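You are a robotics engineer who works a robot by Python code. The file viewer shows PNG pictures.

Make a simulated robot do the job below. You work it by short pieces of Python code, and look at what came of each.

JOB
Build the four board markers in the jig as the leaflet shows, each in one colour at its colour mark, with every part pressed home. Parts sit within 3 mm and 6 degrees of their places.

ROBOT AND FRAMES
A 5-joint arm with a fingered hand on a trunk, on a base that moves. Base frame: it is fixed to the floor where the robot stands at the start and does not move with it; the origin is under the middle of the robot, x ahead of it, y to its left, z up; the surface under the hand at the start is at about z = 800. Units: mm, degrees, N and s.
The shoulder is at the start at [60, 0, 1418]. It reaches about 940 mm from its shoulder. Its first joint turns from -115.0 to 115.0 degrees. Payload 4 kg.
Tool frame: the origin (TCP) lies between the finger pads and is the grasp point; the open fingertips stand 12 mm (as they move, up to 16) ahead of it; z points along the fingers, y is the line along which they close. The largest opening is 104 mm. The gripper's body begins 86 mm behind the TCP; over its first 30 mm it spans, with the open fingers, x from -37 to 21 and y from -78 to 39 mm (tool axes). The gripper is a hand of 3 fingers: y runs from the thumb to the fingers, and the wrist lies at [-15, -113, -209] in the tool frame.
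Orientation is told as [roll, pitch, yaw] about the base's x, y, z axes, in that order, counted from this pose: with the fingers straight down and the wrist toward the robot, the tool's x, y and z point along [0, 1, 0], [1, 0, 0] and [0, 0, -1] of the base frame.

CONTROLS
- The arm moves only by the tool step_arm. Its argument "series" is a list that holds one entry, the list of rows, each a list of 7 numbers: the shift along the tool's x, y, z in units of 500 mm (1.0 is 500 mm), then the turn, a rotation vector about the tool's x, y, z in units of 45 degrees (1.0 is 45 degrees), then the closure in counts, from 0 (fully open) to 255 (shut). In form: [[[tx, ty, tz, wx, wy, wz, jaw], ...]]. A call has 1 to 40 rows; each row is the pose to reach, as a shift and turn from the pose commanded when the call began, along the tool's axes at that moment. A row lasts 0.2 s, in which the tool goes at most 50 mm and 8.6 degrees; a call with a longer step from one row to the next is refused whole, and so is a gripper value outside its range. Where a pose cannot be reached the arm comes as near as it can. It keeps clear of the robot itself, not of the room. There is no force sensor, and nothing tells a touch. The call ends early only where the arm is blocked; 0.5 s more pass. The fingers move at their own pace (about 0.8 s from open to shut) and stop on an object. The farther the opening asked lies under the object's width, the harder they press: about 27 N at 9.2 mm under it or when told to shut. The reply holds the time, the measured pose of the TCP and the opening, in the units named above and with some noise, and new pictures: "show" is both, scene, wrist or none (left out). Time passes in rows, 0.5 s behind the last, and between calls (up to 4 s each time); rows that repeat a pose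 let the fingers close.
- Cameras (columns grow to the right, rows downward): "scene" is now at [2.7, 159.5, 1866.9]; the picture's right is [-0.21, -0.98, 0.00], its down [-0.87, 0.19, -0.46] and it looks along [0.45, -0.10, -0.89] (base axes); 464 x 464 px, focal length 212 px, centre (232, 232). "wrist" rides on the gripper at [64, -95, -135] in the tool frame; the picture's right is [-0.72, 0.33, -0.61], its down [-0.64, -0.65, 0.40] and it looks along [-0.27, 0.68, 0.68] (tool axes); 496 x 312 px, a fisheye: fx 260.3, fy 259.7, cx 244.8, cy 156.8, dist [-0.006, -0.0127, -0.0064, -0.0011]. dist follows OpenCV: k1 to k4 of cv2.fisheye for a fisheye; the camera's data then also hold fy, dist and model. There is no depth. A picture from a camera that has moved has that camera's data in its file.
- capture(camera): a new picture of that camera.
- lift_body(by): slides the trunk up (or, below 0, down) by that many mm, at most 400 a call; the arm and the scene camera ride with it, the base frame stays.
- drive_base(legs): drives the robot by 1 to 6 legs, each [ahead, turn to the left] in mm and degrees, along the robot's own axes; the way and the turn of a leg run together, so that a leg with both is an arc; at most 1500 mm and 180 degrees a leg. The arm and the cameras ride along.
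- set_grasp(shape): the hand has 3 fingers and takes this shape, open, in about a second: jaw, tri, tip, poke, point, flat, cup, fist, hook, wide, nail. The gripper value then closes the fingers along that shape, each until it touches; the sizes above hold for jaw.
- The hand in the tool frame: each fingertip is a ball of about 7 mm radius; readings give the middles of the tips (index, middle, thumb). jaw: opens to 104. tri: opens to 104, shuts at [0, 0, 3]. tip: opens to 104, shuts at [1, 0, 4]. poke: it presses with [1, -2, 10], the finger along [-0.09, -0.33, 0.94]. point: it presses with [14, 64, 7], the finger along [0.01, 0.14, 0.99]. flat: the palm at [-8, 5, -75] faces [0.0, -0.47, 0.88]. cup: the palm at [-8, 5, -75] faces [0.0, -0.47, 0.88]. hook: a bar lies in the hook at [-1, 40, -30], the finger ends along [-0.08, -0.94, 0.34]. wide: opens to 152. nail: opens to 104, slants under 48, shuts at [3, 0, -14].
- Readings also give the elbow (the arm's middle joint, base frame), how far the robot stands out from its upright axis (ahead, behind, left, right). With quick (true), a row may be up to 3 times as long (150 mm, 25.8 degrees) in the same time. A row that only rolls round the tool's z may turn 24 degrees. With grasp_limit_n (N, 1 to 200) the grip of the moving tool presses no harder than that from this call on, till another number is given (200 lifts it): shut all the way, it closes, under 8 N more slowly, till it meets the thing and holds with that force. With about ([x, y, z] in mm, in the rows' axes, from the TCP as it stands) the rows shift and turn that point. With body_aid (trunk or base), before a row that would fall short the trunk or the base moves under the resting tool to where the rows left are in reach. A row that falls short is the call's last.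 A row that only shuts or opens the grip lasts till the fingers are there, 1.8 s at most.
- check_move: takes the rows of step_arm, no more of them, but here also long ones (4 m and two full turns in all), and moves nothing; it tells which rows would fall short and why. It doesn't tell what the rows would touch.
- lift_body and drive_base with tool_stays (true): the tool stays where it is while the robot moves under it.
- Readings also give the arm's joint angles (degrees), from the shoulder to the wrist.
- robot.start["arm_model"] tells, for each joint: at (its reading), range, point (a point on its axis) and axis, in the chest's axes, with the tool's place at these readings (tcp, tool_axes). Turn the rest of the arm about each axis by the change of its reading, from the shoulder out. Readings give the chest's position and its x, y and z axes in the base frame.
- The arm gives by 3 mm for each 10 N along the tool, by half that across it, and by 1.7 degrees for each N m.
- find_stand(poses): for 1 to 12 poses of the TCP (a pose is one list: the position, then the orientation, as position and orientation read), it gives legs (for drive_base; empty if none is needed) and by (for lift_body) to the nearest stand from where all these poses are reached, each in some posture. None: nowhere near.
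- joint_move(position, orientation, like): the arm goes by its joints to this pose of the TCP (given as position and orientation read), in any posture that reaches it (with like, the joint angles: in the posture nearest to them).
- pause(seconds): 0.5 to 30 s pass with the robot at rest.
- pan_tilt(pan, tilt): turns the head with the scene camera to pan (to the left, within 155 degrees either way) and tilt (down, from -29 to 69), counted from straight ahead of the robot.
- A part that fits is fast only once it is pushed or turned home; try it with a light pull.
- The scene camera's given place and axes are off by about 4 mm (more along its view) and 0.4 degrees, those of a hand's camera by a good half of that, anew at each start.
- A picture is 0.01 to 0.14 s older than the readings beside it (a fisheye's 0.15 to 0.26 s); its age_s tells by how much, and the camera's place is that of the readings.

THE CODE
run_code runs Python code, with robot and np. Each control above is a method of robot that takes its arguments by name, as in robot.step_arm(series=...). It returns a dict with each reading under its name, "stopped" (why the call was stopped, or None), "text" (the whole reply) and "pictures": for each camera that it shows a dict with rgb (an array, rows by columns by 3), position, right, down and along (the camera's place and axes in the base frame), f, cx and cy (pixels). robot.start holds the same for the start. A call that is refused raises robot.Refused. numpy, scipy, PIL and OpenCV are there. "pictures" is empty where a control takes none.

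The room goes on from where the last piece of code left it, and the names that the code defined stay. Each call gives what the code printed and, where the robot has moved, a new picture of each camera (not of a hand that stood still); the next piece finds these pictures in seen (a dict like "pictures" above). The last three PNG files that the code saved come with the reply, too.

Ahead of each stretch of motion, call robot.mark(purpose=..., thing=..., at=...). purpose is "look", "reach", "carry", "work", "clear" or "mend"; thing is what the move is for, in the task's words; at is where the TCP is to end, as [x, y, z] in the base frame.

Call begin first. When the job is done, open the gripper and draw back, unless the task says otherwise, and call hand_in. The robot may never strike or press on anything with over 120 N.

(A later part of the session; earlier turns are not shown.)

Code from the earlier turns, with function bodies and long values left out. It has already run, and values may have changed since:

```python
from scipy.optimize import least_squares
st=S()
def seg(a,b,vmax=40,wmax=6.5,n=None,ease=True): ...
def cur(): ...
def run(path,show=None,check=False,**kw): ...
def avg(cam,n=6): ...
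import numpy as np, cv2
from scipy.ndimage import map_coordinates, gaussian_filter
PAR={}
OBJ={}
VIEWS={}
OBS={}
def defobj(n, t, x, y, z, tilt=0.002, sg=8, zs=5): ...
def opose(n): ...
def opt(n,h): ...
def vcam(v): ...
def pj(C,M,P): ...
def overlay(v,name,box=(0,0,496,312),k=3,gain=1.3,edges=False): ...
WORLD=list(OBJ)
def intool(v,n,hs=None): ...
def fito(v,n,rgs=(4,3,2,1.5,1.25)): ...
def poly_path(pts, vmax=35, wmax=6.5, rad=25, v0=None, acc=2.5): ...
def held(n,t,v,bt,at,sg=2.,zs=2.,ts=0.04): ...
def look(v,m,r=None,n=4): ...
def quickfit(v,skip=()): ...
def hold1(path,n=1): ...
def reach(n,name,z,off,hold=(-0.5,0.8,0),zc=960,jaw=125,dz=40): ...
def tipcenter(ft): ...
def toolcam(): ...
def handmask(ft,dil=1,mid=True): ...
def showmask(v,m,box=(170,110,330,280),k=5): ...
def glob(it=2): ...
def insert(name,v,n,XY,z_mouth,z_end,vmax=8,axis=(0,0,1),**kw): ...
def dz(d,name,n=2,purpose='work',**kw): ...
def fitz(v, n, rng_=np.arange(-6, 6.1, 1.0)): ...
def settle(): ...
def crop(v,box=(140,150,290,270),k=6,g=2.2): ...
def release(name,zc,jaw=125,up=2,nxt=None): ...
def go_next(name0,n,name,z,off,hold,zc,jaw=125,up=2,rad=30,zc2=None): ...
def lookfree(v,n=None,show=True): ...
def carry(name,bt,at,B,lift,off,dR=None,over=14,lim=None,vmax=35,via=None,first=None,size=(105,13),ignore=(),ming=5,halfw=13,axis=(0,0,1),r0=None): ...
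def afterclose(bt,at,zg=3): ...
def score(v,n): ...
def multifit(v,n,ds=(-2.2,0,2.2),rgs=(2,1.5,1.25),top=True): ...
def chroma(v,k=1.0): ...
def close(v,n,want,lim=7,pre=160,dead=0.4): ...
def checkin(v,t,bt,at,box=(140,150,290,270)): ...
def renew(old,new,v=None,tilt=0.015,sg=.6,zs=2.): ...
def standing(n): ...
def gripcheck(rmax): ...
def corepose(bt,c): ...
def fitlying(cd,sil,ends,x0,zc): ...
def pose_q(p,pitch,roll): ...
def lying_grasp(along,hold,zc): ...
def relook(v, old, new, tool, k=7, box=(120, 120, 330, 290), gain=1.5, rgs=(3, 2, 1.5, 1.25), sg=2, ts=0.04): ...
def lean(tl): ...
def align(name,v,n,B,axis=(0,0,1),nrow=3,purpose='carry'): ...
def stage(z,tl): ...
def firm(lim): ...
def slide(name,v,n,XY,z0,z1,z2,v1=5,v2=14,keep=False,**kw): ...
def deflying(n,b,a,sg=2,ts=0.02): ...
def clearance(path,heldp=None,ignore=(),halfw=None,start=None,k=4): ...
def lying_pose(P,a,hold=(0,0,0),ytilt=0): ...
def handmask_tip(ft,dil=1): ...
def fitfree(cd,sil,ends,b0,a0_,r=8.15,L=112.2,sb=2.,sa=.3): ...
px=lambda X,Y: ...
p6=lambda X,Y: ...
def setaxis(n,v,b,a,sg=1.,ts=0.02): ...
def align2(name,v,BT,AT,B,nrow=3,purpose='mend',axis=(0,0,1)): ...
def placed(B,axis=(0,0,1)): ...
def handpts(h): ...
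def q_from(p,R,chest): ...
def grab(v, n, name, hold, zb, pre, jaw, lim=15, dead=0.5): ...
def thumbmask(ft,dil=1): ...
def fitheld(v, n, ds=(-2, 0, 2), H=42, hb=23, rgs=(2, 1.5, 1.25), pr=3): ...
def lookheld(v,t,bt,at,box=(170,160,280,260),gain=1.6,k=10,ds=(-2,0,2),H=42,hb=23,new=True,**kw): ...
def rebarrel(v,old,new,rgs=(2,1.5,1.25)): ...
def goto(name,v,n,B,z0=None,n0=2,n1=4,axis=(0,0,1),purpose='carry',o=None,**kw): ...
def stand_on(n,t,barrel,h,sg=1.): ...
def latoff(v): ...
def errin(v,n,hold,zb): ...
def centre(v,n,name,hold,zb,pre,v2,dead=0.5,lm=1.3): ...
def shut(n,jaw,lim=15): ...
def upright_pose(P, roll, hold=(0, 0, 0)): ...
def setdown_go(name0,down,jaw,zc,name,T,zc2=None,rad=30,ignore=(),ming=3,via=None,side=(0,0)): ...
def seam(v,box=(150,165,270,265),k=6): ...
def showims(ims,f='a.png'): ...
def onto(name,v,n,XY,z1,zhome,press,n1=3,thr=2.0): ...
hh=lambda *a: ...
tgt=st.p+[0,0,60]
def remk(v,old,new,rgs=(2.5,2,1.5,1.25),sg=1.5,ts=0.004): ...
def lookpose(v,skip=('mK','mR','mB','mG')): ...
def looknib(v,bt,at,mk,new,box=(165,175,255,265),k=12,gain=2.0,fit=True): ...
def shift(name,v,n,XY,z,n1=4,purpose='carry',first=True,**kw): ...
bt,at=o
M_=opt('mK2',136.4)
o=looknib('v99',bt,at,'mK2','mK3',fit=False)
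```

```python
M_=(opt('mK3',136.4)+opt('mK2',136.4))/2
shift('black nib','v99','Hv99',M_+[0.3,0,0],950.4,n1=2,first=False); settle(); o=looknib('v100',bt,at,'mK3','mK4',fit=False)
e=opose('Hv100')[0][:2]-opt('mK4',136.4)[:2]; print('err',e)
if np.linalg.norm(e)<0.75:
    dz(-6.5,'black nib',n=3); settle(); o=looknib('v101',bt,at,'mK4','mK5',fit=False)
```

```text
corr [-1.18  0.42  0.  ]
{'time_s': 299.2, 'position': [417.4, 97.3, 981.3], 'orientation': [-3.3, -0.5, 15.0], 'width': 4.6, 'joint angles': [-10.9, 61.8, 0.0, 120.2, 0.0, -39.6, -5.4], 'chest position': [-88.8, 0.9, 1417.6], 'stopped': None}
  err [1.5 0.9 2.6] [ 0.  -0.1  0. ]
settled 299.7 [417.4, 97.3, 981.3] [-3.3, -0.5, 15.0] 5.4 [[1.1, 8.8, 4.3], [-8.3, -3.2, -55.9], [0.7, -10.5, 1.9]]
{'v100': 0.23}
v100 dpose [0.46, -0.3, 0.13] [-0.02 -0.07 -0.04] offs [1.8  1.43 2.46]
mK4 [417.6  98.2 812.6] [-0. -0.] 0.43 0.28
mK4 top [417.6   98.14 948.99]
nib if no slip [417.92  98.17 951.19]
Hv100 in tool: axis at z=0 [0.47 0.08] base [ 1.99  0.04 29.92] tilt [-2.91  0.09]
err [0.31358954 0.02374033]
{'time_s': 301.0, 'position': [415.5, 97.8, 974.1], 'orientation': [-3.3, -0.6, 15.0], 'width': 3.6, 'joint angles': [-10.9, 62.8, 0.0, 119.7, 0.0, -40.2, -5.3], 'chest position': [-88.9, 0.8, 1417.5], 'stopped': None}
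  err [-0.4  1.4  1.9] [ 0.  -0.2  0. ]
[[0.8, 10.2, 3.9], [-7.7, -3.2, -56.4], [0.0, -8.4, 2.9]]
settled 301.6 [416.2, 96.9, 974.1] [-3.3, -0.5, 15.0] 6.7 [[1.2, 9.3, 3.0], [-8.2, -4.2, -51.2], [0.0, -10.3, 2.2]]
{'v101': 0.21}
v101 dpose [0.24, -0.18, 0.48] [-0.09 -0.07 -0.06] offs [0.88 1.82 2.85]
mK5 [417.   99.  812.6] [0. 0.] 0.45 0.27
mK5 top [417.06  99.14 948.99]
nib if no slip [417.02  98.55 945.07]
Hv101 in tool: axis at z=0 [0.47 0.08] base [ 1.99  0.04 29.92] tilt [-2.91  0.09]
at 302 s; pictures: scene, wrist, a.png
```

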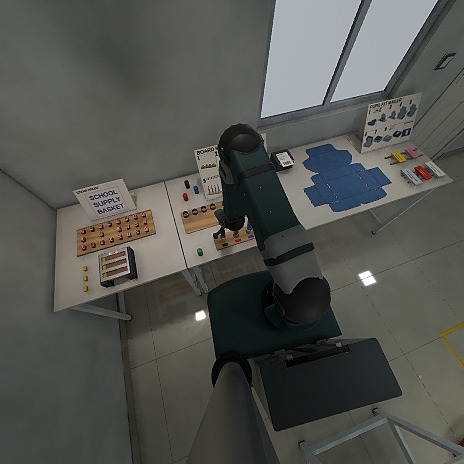

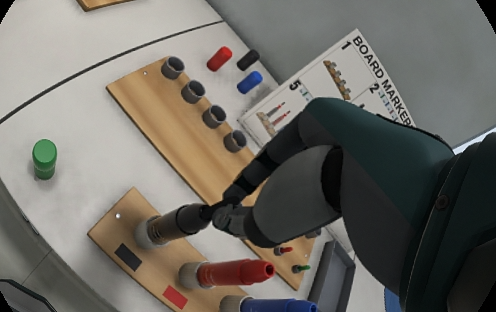

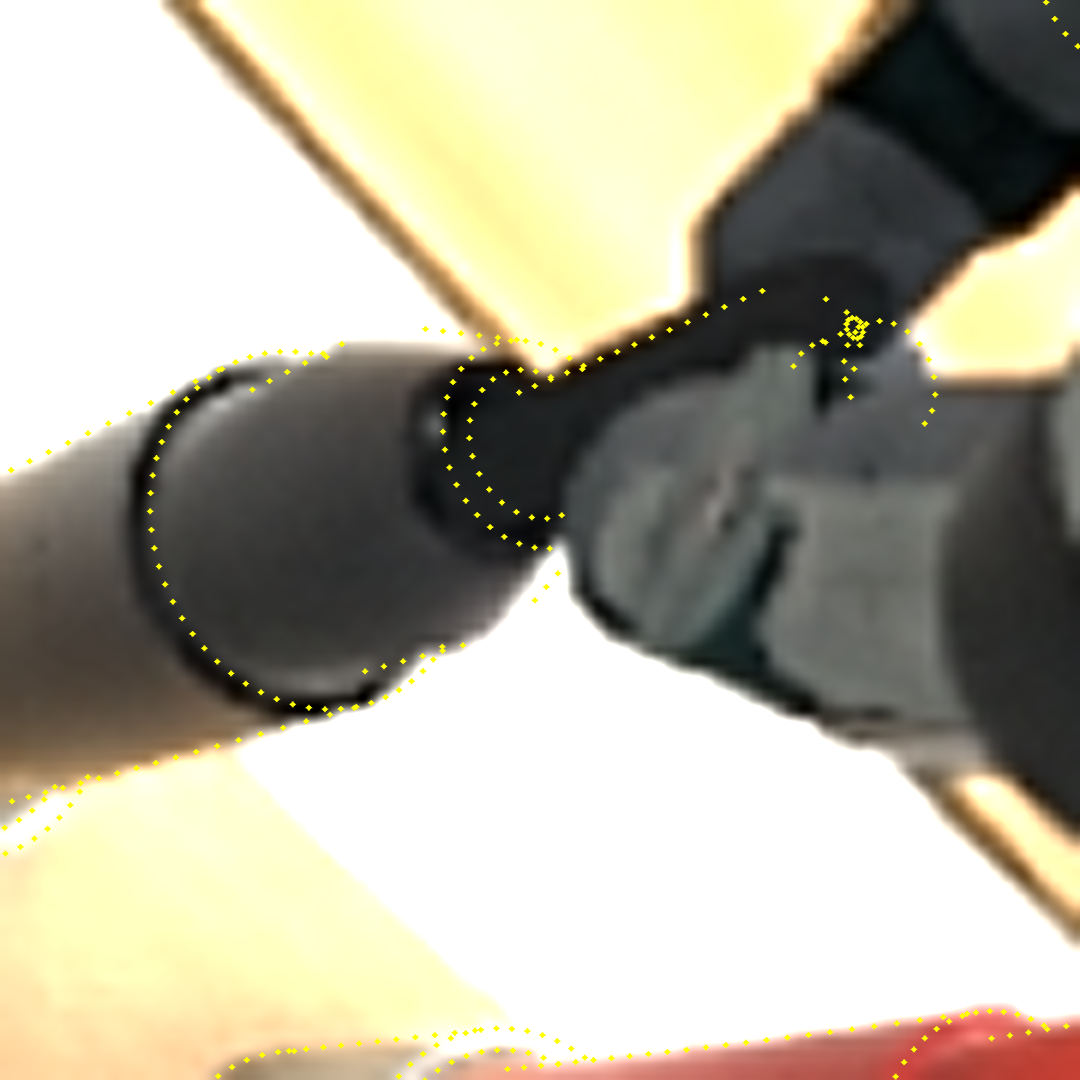

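```python
W=avg('wrist',10)
def g(im,box,k=14,gm=.5,mx=110): 
    im=im[box[1]:box[3],box[0]:box[2]]; return cv2.resize((255*np.clip(im/mx,0,1)**gm).astype(np.float32),None,fx=k,fy=k,interpolation=cv2.INTER_CUBIC)
bx=(188,188,243,233)
showims([g(VIEWS['v100']['rgb'],bx,13,.8,60),g(W['rgb'],bx,13,.8,60)])
```

```text
at 302 s; pictures: a.png
```

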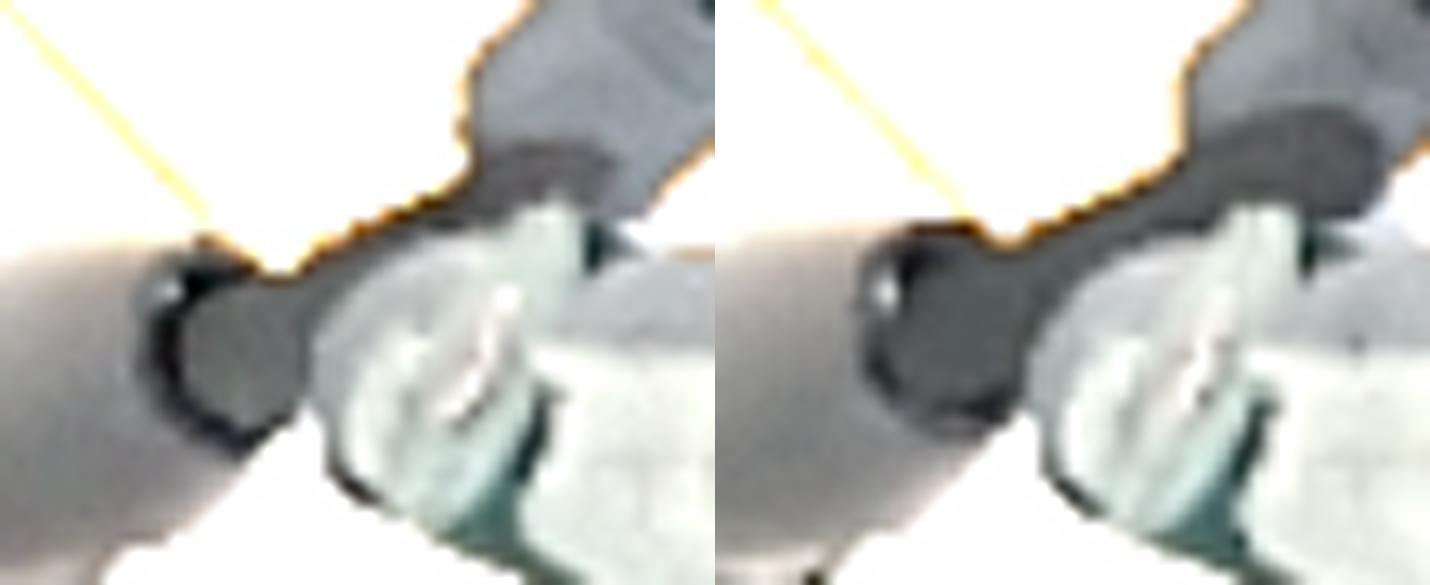

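```python
v='v101'; V=VIEWS[v]; V['rgb']=W['rgb'].astype(np.float32); chroma(v,1.); V['free']=V['free2']
b=opose('mK4')[0]; defobj('mK5','mk',b[0],b[1],'zs',tilt=0.03,sg=.5); PAR['mK5.tx']=-0.014; PAR['mK5.ty']=0.012
fito(v,'mK5',(2,1.5,1.25,1.25)); print('top',opt('mK5',136.4))
held('Hv101','nib',v,bt+[0,0,-4],at,sg=.7,zs=1.5,ts=0.05); fito(v,'Hv101',(1.5,1.25,1.25)); intool(v,'Hv101')
overlay(v,'a.png',(135,180,250,255),11,2.5)
```

```text
mK5 [417.9  98.6 812.6] [-1.5  0.6] 0.44 0.28
top [414.39461663  99.99382431 948.93990817]
Hv101 [417.3  99.3 949.9] [-0.4 -0.8] 0.62 0.29
Hv101 in tool: axis at z=0 [0.67 0.53] base [ 2.38  0.54 25.05] tilt [-3.91 -0.03]
at 302 s; pictures: a.png
```

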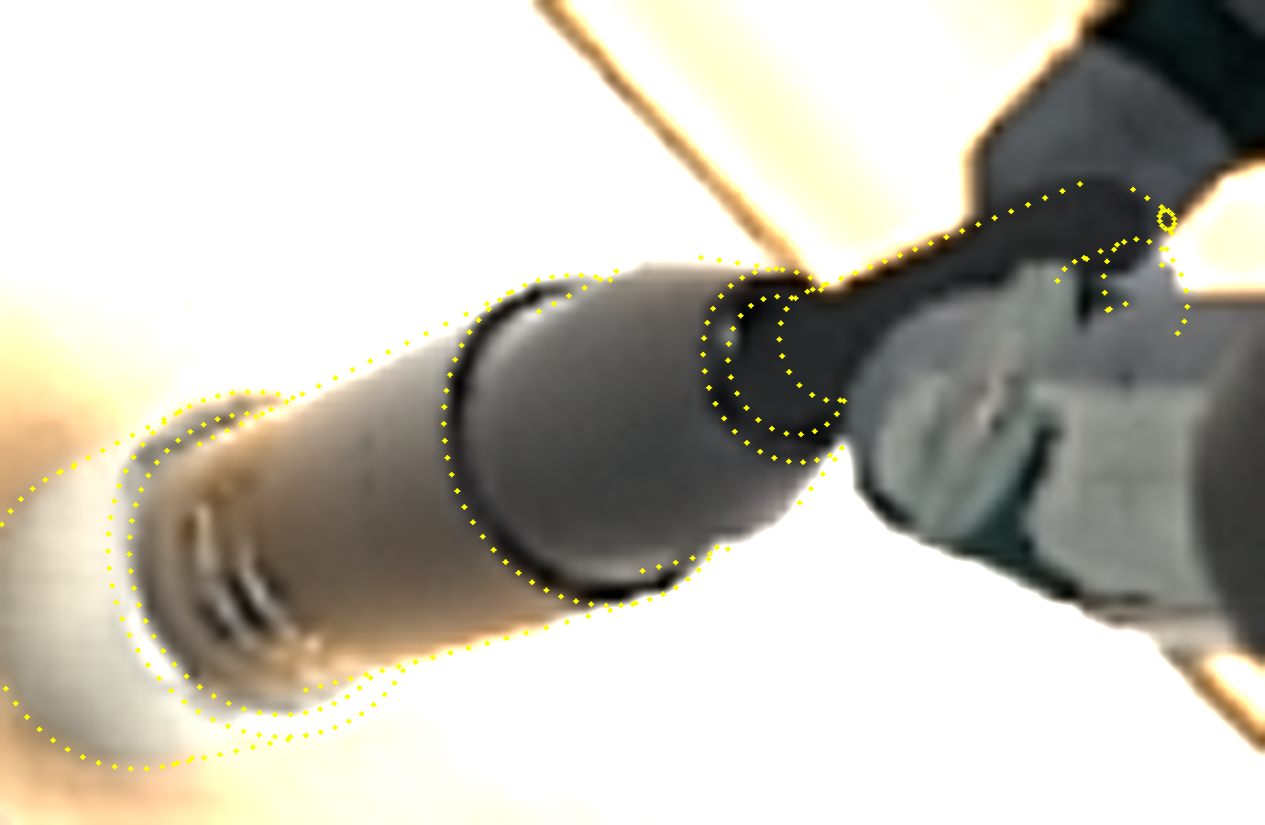

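```python
W=avg('wrist',24); Y=lambda im:im@np.array([.33,.34,.33])
def g2(im,box,k,lo,hi): 
    im=Y(im)[box[1]:box[3],box[0]:box[2]]; im=cv2.resize((255*np.clip((im-lo)/(hi-lo),0,1)).astype(np.float32),None,fx=k,fy=k,interpolation=cv2.INTER_CUBIC); return np.stack([im]*3,-1)
bx=(194,192,238,228)
showims([g2(VIEWS['v100']['rgb'],bx,17,0,36),g2(W['rgb'],bx,17,0,36)])
np.set_printoptions(linewidth=200); print(Y(W['rgb'])[203:223,197:215].round().astype(int))
```

```text
[[113 117 117 120 125 128 123 103  79  69  85 128 142 143 140 140 122 102]
 [ 73  74  74  76  79  83  82  85  71  54  54  92 131 146 135 125  91  47]
 [ 53  52  52  50  43  31  13  11  10   7   7  28  93 126  89  28  15  12]
 [ 43  43  43  32  21  14  10  11  12  13  11  11  27  37  28  12  12  14]
 [ 39  38  28  19  12   7   4   6  10  12  14  13  12  13  13  13  15  16]
 [ 36  34  20  17  17   3   3   7  10  12  14  15  16  15  16  16  17  15]
 [ 33  32  19  26  30   3   7  11  14  14  15  16  17  17  17  15  15  16]
 [ 33  30  20  33  45  10  11  13  15  15  16  15  15  15  17  14  14  17]
 [ 31  24  18  24  31  10  13  14  14  16  15  15  15  15  16  14  14  20]
 [ 30  26  20  17  18  12  13  14  14  15  15  16  15  15  15  13  21  30]
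 [ 29  26  18  13  13  13  14  14  15  15  15  15  15  15  13  14  28  39]
 [ 28  25  16  11  13  15  15  15  15  16  15  15  16  15  14  20  32  40]
 [ 26  25  15   8  12  16  15  15  15  15  15  15  15  15  15  31  37  38]
 [ 25  25  14   6   9  16  16  16  15  15  15  15  16  15  14  31  36  37]
 [ 25  26  20  13   8  13  14  16  16  15  17  15  12  11  15  32  36  37]
 [ 25  27  26  20  12  13  15  15  13  13  12   9   7   9  17  33  37  38]
 [ 26  27  28  27  20  18  17  14  11  11   7   6   6  14  32  33  34  40]
 [ 26  26  26  27  29  23  18  16  17  19  16  13  11  25  90  50  32  41]
 [ 25  25  25  25  27  26  24  20  18  19  17  19  43  95 149  69  32  43]
 [ 24  25  26  25  27  27  27  26  27  29  30  38  79 161 192  86  28  40]]
at 302 s; pictures: a.png
```

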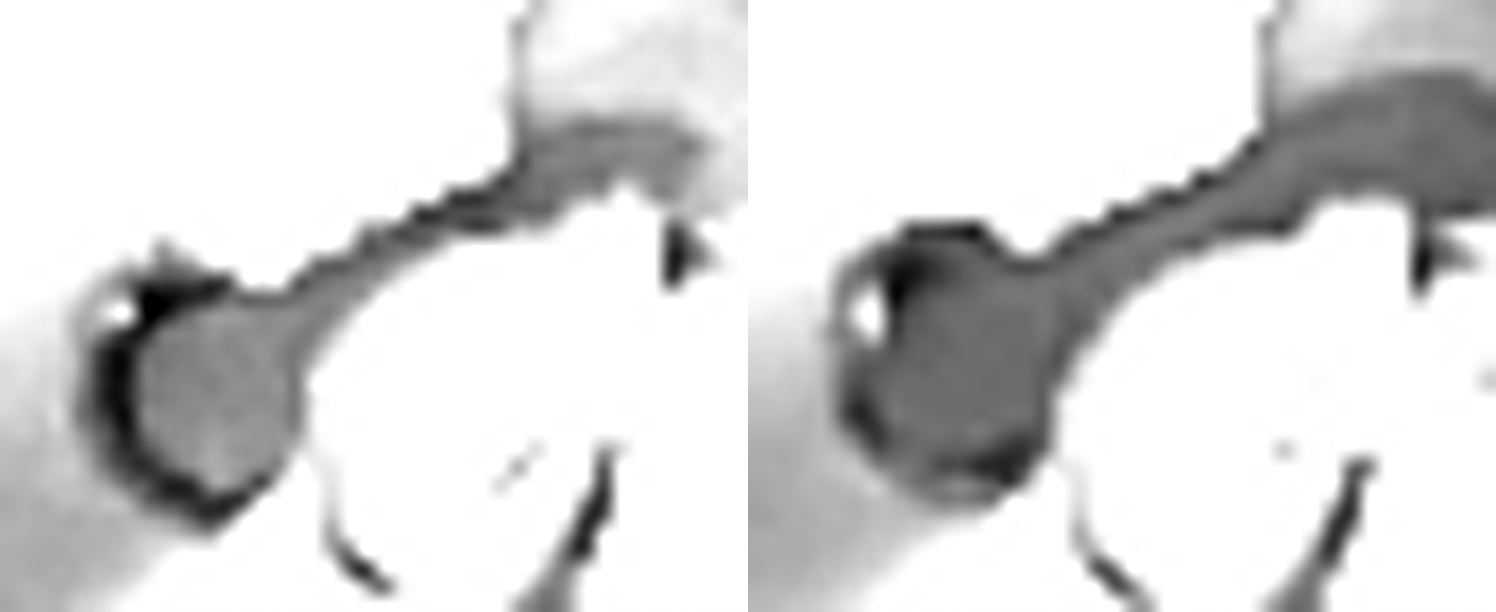

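```python
tgt=st.p+[0,0,21]; robot.mark(purpose='mend',thing='black nib',at=tgt.tolist()); run(seg(cur(),(tgt,st.pitch,st.roll,st.jaw),n=4)); settle()
WORLD[WORLD.index('mK5')]='mK4'
v='v102'; look(v,handmask(st.last['fingertips'])); quickfit(v,[m for m in WORLD if m[0]=='m']); VIEWS[v]['free2']=thumbmask(st.last['fingertips']); remk(v,'mK4','mK6')
o=lookheld(v,'nib',bt+[1,-1.5,-3],at,box=(165,175,255,265),k=12,gain=2.,H=36,hb=24,ds=(-1.5,0,1.5),sg=1.5,zs=1.5,ts=0.08,new=False)
showims([g2(VIEWS['v98']['rgb'],(196,190,244,226),15,0,60),g2(VIEWS[v]['rgb'],(196,190,244,226),15,0,60)],'b.png')
```

```text
{'time_s': 302.9, 'position': [416.8, 97.0, 994.5], 'orientation': [-3.3, -0.5, 15.0], 'width': 5.2, 'joint angles': [-10.9, 59.5, 0.0, 121.7, 0.0, -38.9, -5.4], 'chest position': [-88.7, 0.9, 1417.6], 'stopped': None}
  err [0.9 0.6 1.3] [ 0.  -0.1  0. ]
settled 303.4 [416.9, 97.0, 994.6] [-3.3, -0.5, 15.0] 4.3 [[1.0, 7.9, 4.4], [-7.7, -3.9, -52.2], [0.1, -9.7, 3.1]]
{'v102': 0.22}
v102 dpose [0.24, -0.32, -0.05] [-0.07  0.   -0.05] offs [1.25 1.28 0.97]
mK6 [418.2  98.  812.6] [0.1 0.1] 0.44 0.28
mK6 top [418.36  98.24 948.99]
{'v102': 0.25}
v102 dpose [0.19, -0.4, 0.09] [-0.06  0.01 -0.04] offs [1.2  1.2  1.11]
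24.9 [415.3 100.2 967. ] [ 3.2 -0.5]
24.1 [415.6 100.  967.2] [ 2.7 -0.1]
23.1 [415.6 100.  967.3] [ 2.3 -0.6]
Hv102 [415.2 100.2 966.8] [ 4.  -0.6] 0.84 0.31
Hv102 in tool: axis at z=0 [2.25 0.57] base [ 4.57 -1.43 27.25] tilt [-4.85  4.17]
at 303 s; pictures: scene, wrist, a.png, b.png
```

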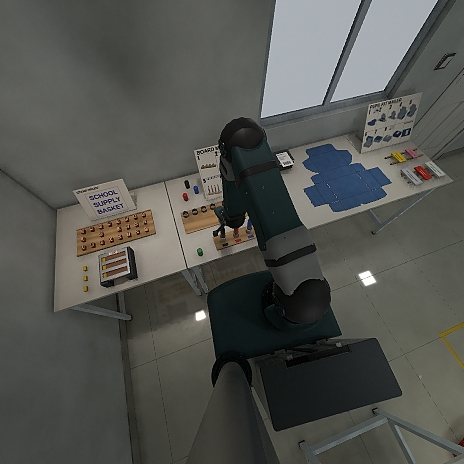

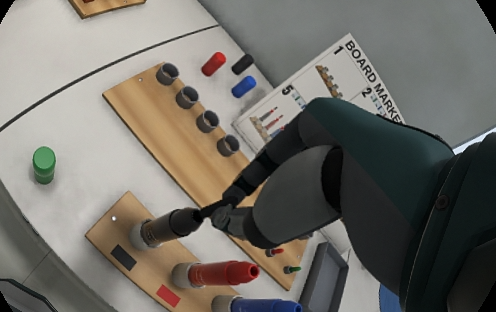

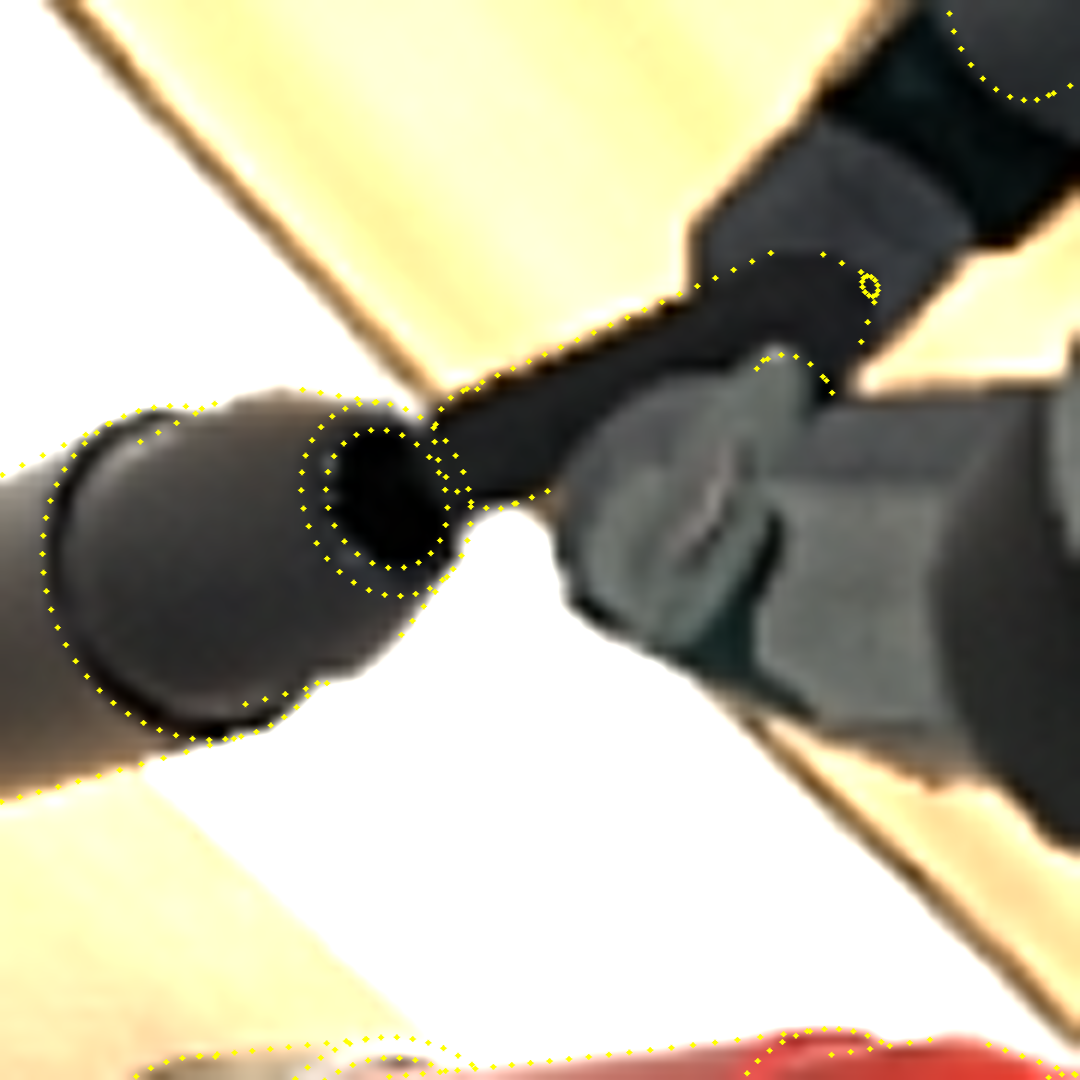

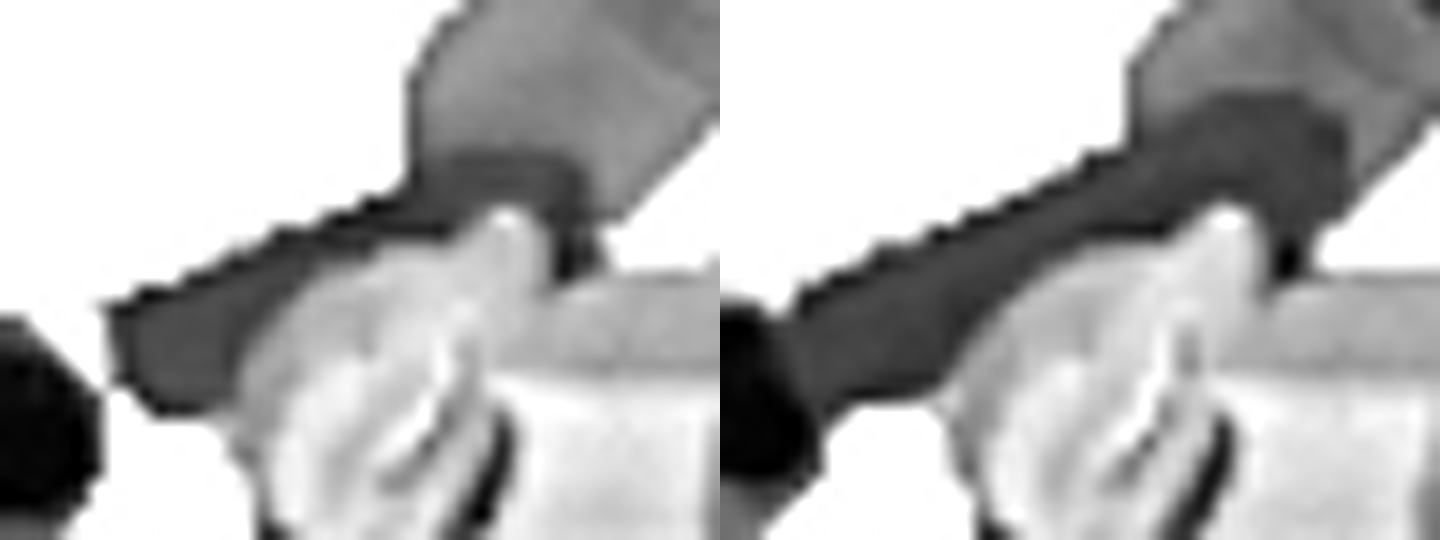

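```python
bt,at=o; M_=opt('mK6',136.4)
shift('black nib','v102','Hv102',M_-[0.5,0,0],957,n1=3,first=False,purpose='mend'); settle(); o=looknib('v103',bt,at,'mK6','mK7',box=(175,180,250,245),k=14)
showims([g2(VIEWS['v102']['rgb'],(192,190,242,226),14,0,50),g2(VIEWS['v103']['rgb'],(192,190,242,226),14,0,50)],'b.png')
```

```text
corr [ 2.7  -1.93  0.  ]
{'time_s': 304.3, 'position': [419.6, 95.1, 986.0], 'orientation': [-3.1, -0.5, 14.7], 'width': 4.3, 'joint angles': [-10.6, 61.2, 0.0, 120.3, 0.0, -39.1, -5.1], 'chest position': [-88.8, 0.9, 1417.6], 'stopped': None}
  err [1.  0.7 2.6] [ 0.2 -0.1  0. ]
settled 304.8 [419.5, 95.3, 985.9] [-3.1, -0.5, 14.7] 4.3 [[1.0, 7.9, 4.4], [-7.7, -3.9, -52.2], [0.1, -9.7, 3.1]]
{'v103': 0.23}
v103 dpose [-0.09, -0.2, -0.34] [-0.06 -0.   -0.07] offs [1.01 1.93 1.65]
mK7 [418.6  98.2 812.6] [-0. -0.] 0.43 0.28
mK7 top [418.46  98.08 948.99]
nib if no slip [417.67  99.06 957.55]
Hv103 [417.8  99.  957.6] [ 4.1 -0.7] 0.39 0.19
Hv103 in tool: axis at z=0 [2.16 0.69] base [ 4.46 -1.36 27.25] tilt [-4.81  4.29]
at 305 s; pictures: scene, wrist, a.png, b.png
```

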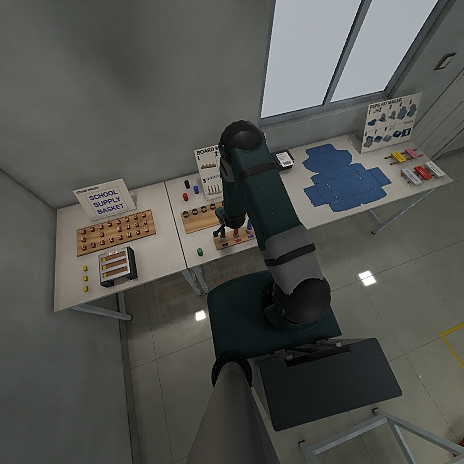

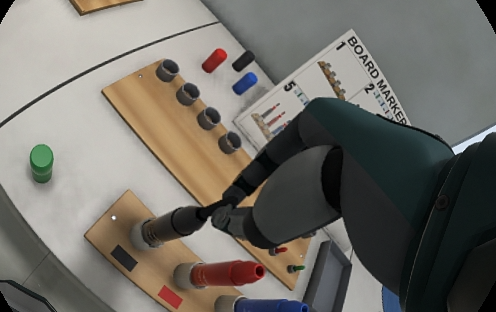

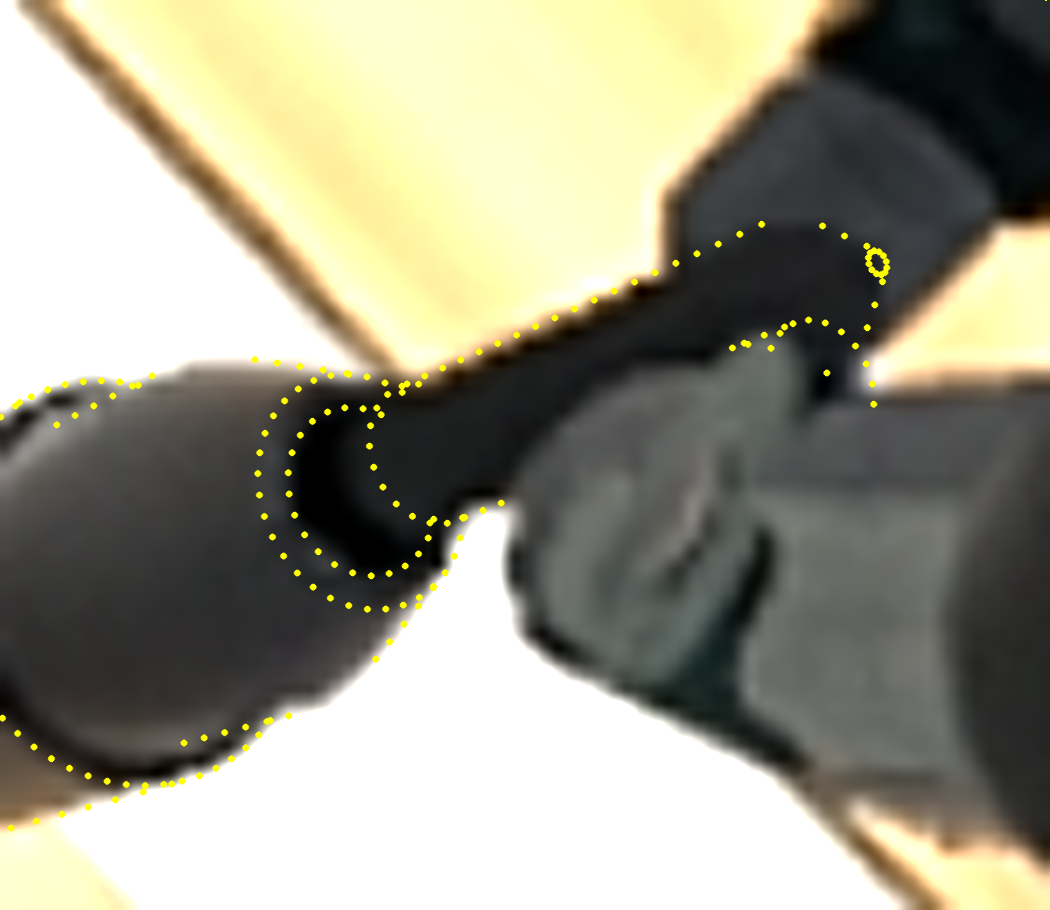

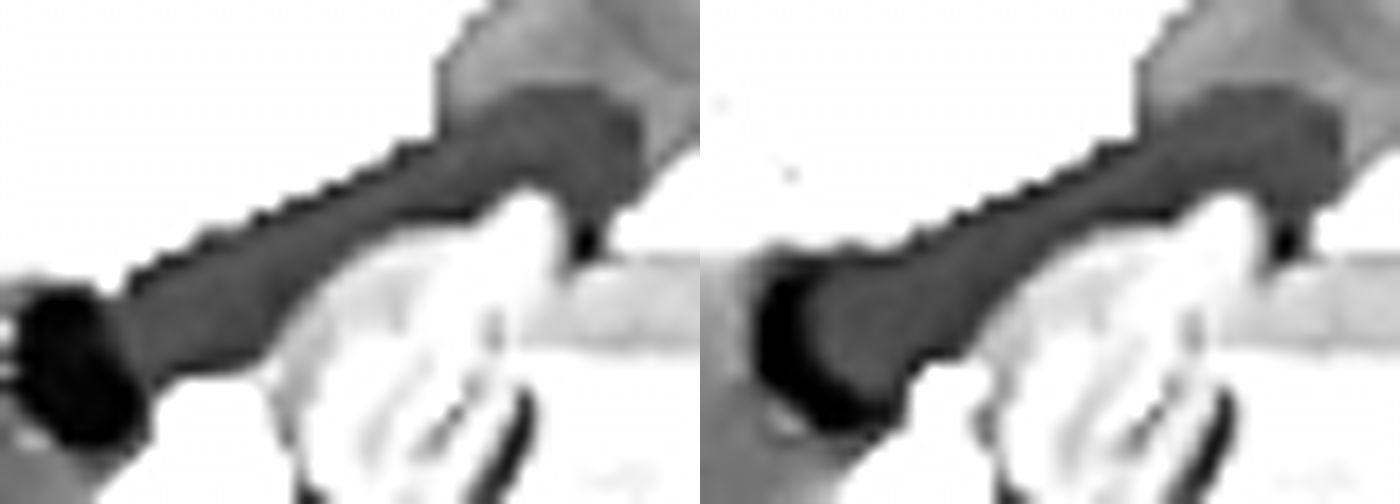

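```python
W=avg('wrist',16); VIEWS['v103']['rgb']=W['rgb'].astype(np.float32); chroma('v103',.5)
C,M=toolcam()
def edge(im,p,d,rg=2.0):
    d=np.array(d,float); d/=np.linalg.norm(d); s=np.arange(-rg,rg+.01,.1); X=np.array(p)+s[:,None]*d-.5
    y=map_coordinates(Y(im),[X[:,1],X[:,0]],order=3); g_=np.abs(y[6:]-y[:-6]); i=g_.argmax(); return np.array(p)+s[i+3]*d,g_[i]
from scipy.ndimage import map_coordinates
def nibfit(im,bt,at,zb,zs=.7,ypinch=0.,verbose=True,tipw=1):
    e=lambda a:(np.cross([0,1,0],a)/np.linalg.norm(np.cross([0,1,0],a)))
    def pts(x):
        b=x[:3]; a=np.array([x[3],x[4],-1.]); a/=np.linalg.norm(a); e1=e(a); e2=np.cross(a,e1); d=C-b; ph0=np.arctan2(d@e2,d@e1)
        ring=lambda ph:np.cos(ph)[:,None]*e1+np.sin(ph)[:,None]*e2
        ph=ph0+np.radians(np.array([-60,-40,-20,0,20,40,60])); B=b+3.9*ring(ph); nB=pj(C,M,B+.1*ring(ph))-pj(C,M,B)
        tB=pj(C,M,b+3.9*ring(ph+.01))-pj(C,M,B); nB=np.stack([-tB[:,1],tB[:,0]],1)
        sd=[ring(np.array([ph0+s*np.pi/2]))[0] for s in (1,-1)]; sd.sort(key=lambda s:pj(C,M,b+4*s)[0,1])
        S=np.array([b+a*h+3.9*sd[0] for h in (12,15,18,21)]); t=(pj(C,M,b+a*20)-pj(C,M,b+a*10))[0]; t/=np.linalg.norm(t); nS=np.tile([-t[1],t[0]],(4,1))
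        T=(b+a*NT)[None]
        return pj(C,M,np.vstack([B,S,T])),np.vstack([nB/np.linalg.norm(nB,axis=1)[:,None],nS,t]),b,a
    x=np.r_[bt,-at[0]/at[2],-at[1]/at[2]]
    for rg in (2.8,1.5,1.2):
        uv,nn,_,_=pts(x); ob=[edge(im,p,n,rg) for p,n in zip(uv,nn)]; E_=np.array([o[0] for o in ob]); w=np.clip(np.array([o[1] for o in ob])/4,0,1); w[-1]*=tipw
        def f(x):
            uv,_,b,a=pts(x); yp=b[1]+a[1]*(3.3-b[2])/a[2]
            return np.r_[((uv-E_)*nn).sum(1)*w/.3,(b[2]-zb)/zs,(yp-ypinch)/.4]
        s=least_squares(f,x,loss='soft_l1'); x=s.x
    _,_,b,a=pts(x); P_=b+a*(3.3-b[2])/a[2]
    if verbose: print('res',(s.fun*.3).round(1),'base',b.round(2),'tilt',np.degrees(a[:2]).round(1),'pinch',P_[:2].round(2))
    return b,a,pts(x)[0]
for NT in (34.5,35.2):
    print(NT); o98=intool('v97','Hv97'); nibfit(VIEWS['v97']['rgb'],*o98,30.1,.3); nibfit(VIEWS['v100']['rgb'],*o98,30.1,.3)
    r_=nibfit(W['rgb'],np.array([5.2,-2.6,27.2]),np.array([-.11,.11,-.98]),27.1,1.)
im=g2(W['rgb'],(192,190,242,226),20,0,50).copy()
for u in r_[2]: cv2.circle(im,tuple(int(t) for t in (u-[192,190])*20),3,(255,0,0),-1)
showims([im])
```

```text
34.5
Hv97 in tool: axis at z=0 [0.22 0.14] base [ 1.94 -0.07 29.93] tilt [-3.28  0.39]
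res [-0.1  0.1  0.2 -0.2  0.1  0.2 -0.2  0.1 -0.1 -0.2  0.4 -0.1 -0.1  0.3] base [ 1.9   0.04 29.98] tilt [-3.7  0.7] pinch [0.17 0.39]
res [-0.1  0.1  0.2 -0.  -0.2  0.  -0.1  0.4  0.1 -0.2 -0.2  0.1  0.2 -1.4] base [ 1.72 -1.55 30.26] tilt [ 1.2 -0.8] pinch [ 2.28 -1.92]
res [ 0.5 -0.3 -0.1 -0.  -0.   0.3 -0.1 -0.1  0.2  0.1 -0.2 -0.1 -0.3  0.1] base [ 5.73 -3.8  26.08] tilt [-7.4  9.7] pinch [2.73 0.13]
35.2
Hv97 in tool: axis at z=0 [0.22 0.14] base [ 1.94 -0.07 29.93] tilt [-3.28  0.39]
res [-0.2  0.   0.2 -0.2  0.1  0.2 -0.2  0.1 -0.1 -0.2  0.4 -0.  -0.   0.1] base [ 1.88  0.11 30.07] tilt [-3.1 -0.1] pinch [0.44 0.08]
res [-0.9  0.4  0.3  0.  -0.2 -0.1 -0.1  0.2 -0.  -0.   0.  -0.1 -0.1  0.2] base [ 2.26 -1.82 30.  ] tilt [-2.7  4.4] pinch [0.99 0.23]
res [ 0.4 -0.4 -0.1  0.   0.   0.3 -0.1 -0.1  0.2  0.1 -0.1 -0.  -0.2  0.1] base [ 5.53 -3.52 26.53] tilt [-6.5  8.8] pinch [2.87 0.09]
at 305 s; pictures: a.png
```

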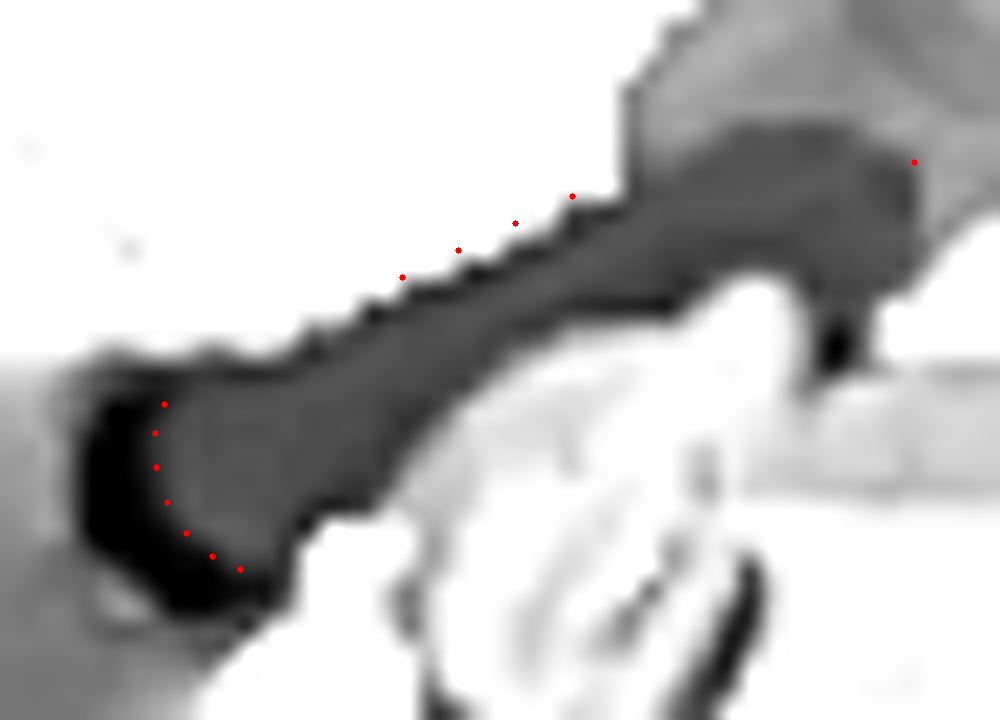

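```python
NT=35.2
def setheld(v,t,bt,at): held('H'+v,t,v,bt,at,sg=.3,zs=.2,ts=0.02)
def looknib2(v,bt,at,mk,new,zs=.5,box=(185,185,245,232),hi=60,n_=12,ypinch=0.):
    n='H'+v; look(v,handmask(st.last['fingertips']),n=n_); setheld(v,'nib',bt,at); quickfit(v,[n]+[m for m in WORLD if m[0]=='m'])
    b,a,uv=nibfit(VIEWS[v]['rgb'],bt,at,bt[2],zs,ypinch); setheld(v,'nib',b,a); VIEWS[v]['free2']=thumbmask(st.last['fingertips']); remk(v,mk,new)
    M_=opt(new,136.4); B=opose(n)[0]; print('nib end',B.round(2),'world tilt',np.degrees(opose(n)[1][:2]).round(1),'err',(B-M_).round(2))
    im=VIEWS[v]['rgb'][box[1]:box[3],box[0]:box[2]]; k=18; im=cv2.resize((255*np.clip(im/hi,0,1)**.7).astype(np.float32),None,fx=k,fy=k,interpolation=cv2.INTER_CUBIC)
    for u in uv: cv2.circle(im,tuple(int(t) for t in (u-box[:2])*k),3,(255,0,255),-1)
    Cw,Mw=vcam(v); ph=np.linspace(0,2*np.pi,30,endpoint=False)
    for r_ in (4.85,6.77):
        for u in pj(Cw,Mw,M_+r_*np.stack([np.cos(ph),np.sin(ph),0*ph],1)): cv2.circle(im,tuple(int(t) for t in (u-box[:2])*k),2,(255,255,0),-1)
    showims([im]); return b,a
bt,at=r_[:2]; setheld('v103','nib',bt,at); print(opose('Hv103')[0]); M_=opt('mK7',136.4)
shift('black nib','v103','Hv103',M_-[0.3,0,0],951.5,n1=3,first=False,purpose='mend'); settle(); o=looknib2('v104',bt,at,'mK7','mK8')
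```

```text
[415.3805606   99.50003962 958.20981105]
corr [ 2.78 -1.42  0.  ]
{'time_s': 305.9, 'position': [421.0, 94.3, 978.4], 'orientation': [-3.1, -0.5, 14.6], 'width': 4.2, 'joint angles': [-10.4, 62.4, 0.0, 119.2, 0.0, -39.2, -5.3], 'chest position': [-88.8, 0.9, 1417.6], 'stopped': None}
  err [-0.4  1.3  1.7] [ 0.2 -0.1  0.2]
settled 306.4 [420.9, 94.3, 978.4] [-3.1, -0.5, 14.6] 5.1 [[1.5, 8.9, 3.9], [-7.6, -3.0, -52.9], [0.1, -9.7, 3.1]]
{'v104': 0.22}
v104 dpose [0.38, -0.11, 0.05] [-0.04 -0.01 -0.03] offs [0.86 2.   1.65]
res [-0.2  0.2  0.1 -0.2  0.2  0.1 -0.6  0.6 -0.1  0.1 -0.4  0.1  0.5 -0.3] base [ 6.91 -5.52 27.37] tilt [-7.8 11.7] pinch [ 3.51 -0.43]
mK8 [418.4  98.2 812.6] [-0.1 -0.1] 0.43 0.27
mK8 top [418.17  98.06 948.99]
nib end [415.77  98.9  950.55] world tilt [12.1 -1.8] err [-2.4   0.84  1.55]
at 306 s; pictures: scene, wrist, a.png
```

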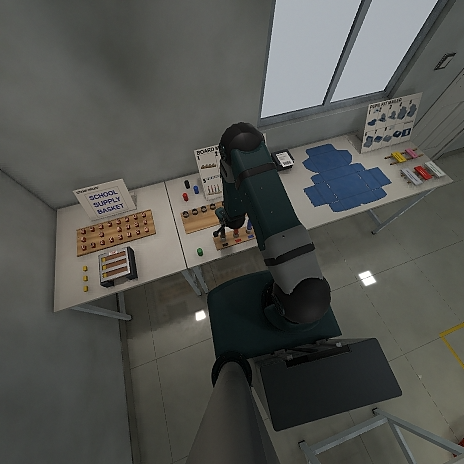

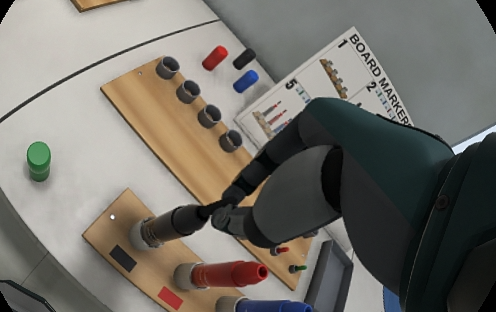

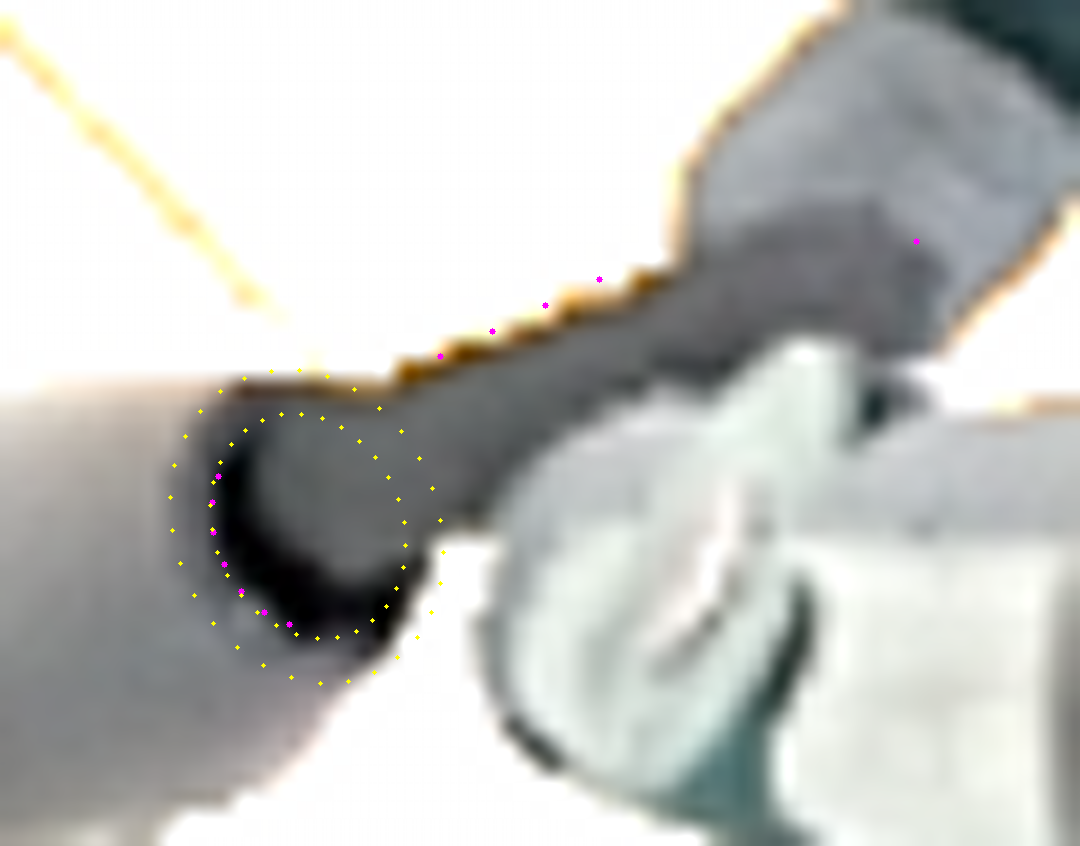

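```python
def edge(im,p,d,rg=2.0,pol=0,ch=None):
    d=np.array(d,float); d/=np.linalg.norm(d); s=np.arange(-rg-.3,rg+.31,.1); X=np.array(p)+s[:,None]*d-.5
    if pol or im.ndim==2:
        y=map_coordinates(im if im.ndim==2 else im.max(-1) if ch is None else im[...,ch],[X[:,1],X[:,0]],order=3); g_=(y[6:]-y[:-6])*pol
    else:
        y=np.stack([map_coordinates(im[...,c],[X[:,1],X[:,0]],order=3) for c in range(3)]); g_=np.linalg.norm(y[:,6:]-y[:,:-6],axis=0)/1.7
    i=g_.argmax(); return np.array(p)+s[i+3]*d,g_[i]
def nibfit(im,bt,at,zb,zs=.7,ypinch=0.,verbose=True,tipw=1,pol=0,rgs=(2.5,1.5,1.2),hs=(12,15,18,21)):
    C,M=toolcam(); e=lambda a:(np.cross([0,1,0],a)/np.linalg.norm(np.cross([0,1,0],a)))
    def pts(x):
        b=x[:3]; a=np.array([x[3],x[4],-1.]); a/=np.linalg.norm(a); e1=e(a); e2=np.cross(a,e1); d=C-b; ph0=np.arctan2(d@e2,d@e1)
        ring=lambda ph:np.cos(ph)[:,None]*e1+np.sin(ph)[:,None]*e2
        ph=ph0+np.radians(np.array([-60,-40,-20,0,20,40,60])); B=b+3.9*ring(ph); uB=pj(C,M,B)
        tB=pj(C,M,b+3.9*ring(ph+.01))-uB; nB=np.stack([-tB[:,1],tB[:,0]],1); nB*=np.sign(((uB-pj(C,M,b))*nB).sum(1))[:,None]
        sd=[ring(np.array([ph0+s*np.pi/2]))[0] for s in (1,-1)]; sd.sort(key=lambda s:pj(C,M,b+4*s)[0,1])
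        S=np.array([b+a*h+3.9*sd[0] for h in hs]); t=(pj(C,M,b+a*20)-pj(C,M,b+a*10))[0]; t/=np.linalg.norm(t); nS=np.tile([t[1],-t[0]],(len(hs),1))
        return pj(C,M,np.vstack([B,S,(b+a*NT)[None]])),np.vstack([nB/np.linalg.norm(nB,axis=1)[:,None],nS,t]),b,a
    x=np.r_[bt,-at[0]/at[2],-at[1]/at[2]]
    for rg in rgs:
        uv,nn,_,_=pts(x); ob=[edge(im,p,n,rg,pol if i<7 else 0) for i,(p,n) in enumerate(zip(uv,nn))]; E_=np.array([o[0] for o in ob]); w=np.clip(np.array([o[1] for o in ob])/4,0,1); w[-1]*=tipw
        def f(x):
            uv,_,b,a=pts(x); yp=b[1]+a[1]*(3.3-b[2])/a[2]
            return np.r_[((uv-E_)*nn).sum(1)*w/.3,(b[2]-zb)/zs,(yp-ypinch)/.4]
        s=least_squares(f,x,loss='soft_l1'); x=s.x
    _,_,b,a=pts(x); P_=b+a*(3.3-b[2])/a[2]
    if verbose: print('res',(s.fun*.3).round(1),'base',b.round(2),'tilt',np.degrees(a[:2]).round(1),'pinch',P_[:2].round(2))
    return b,a,pts(x)[0]
def shownib(v,mk,bt,at,box=(185,185,245,232),hi=60,zs=.4,pol=-1,ypinch=0.,**kw):
    n='H'+v; b,a,uv=nibfit(VIEWS[v]['rgb'],bt,at,bt[2],zs,ypinch,pol=pol,**kw); setheld(v,'nib',b,a)
    M_=opt(mk,136.4); B=opose(n)[0]; print('nib end',B.round(2),'world tilt',np.degrees(opose(n)[1][:2]).round(1),'err',(B-M_).round(2))
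    im=VIEWS[v]['rgb'][box[1]:box[3],box[0]:box[2]]; k=18; im=cv2.resize((255*np.clip(im/hi,0,1)**.7).astype(np.float32),None,fx=k,fy=k,interpolation=cv2.INTER_CUBIC)
    for u in uv: cv2.circle(im,tuple(int(t) for t in (u-box[:2])*k),3,(255,0,255),-1)
    Cw,Mw=vcam(v); ph=np.linspace(0,2*np.pi,30,endpoint=False)
    for r_ in (4.85,6.77):
        for u in pj(Cw,Mw,M_+r_*np.stack([np.cos(ph),np.sin(ph),0*ph],1)): cv2.circle(im,tuple(int(t) for t in (u-box[:2])*k),2,(255,255,0),-1)
    showims([im]); return b,a
def looknib2(v,bt,at,mk,new,n_=12,ts=0.004,**kw):
    n='H'+v; look(v,handmask(st.last['fingertips']),n=n_); setheld(v,'nib',bt,at); quickfit(v,[n]+[m for m in WORLD if m[0]=='m'])
    setheld(v,'nib',bt,at); VIEWS[v]['free2']=thumbmask(st.last['fingertips']); remk(v,mk,new,ts=ts); return shownib(v,new,bt,at,**kw)
o=shownib('v104','mK8',bt,at,ypinch=0.3)
```

```text
res [-0.5  0.3 -0.3 -0.1  0.1  0.2 -0.   0.5 -0.  -0.  -0.   0.1  0.2 -0.3] base [ 6.32 -2.26 26.83] tilt [-8.8  5.1] pinch [ 2.66 -0.12]
nib end [419.06  99.19 951.15] world tilt [ 5.9 -4.3] err [0.89 1.12 2.16]
at 306 s; pictures: a.png
```

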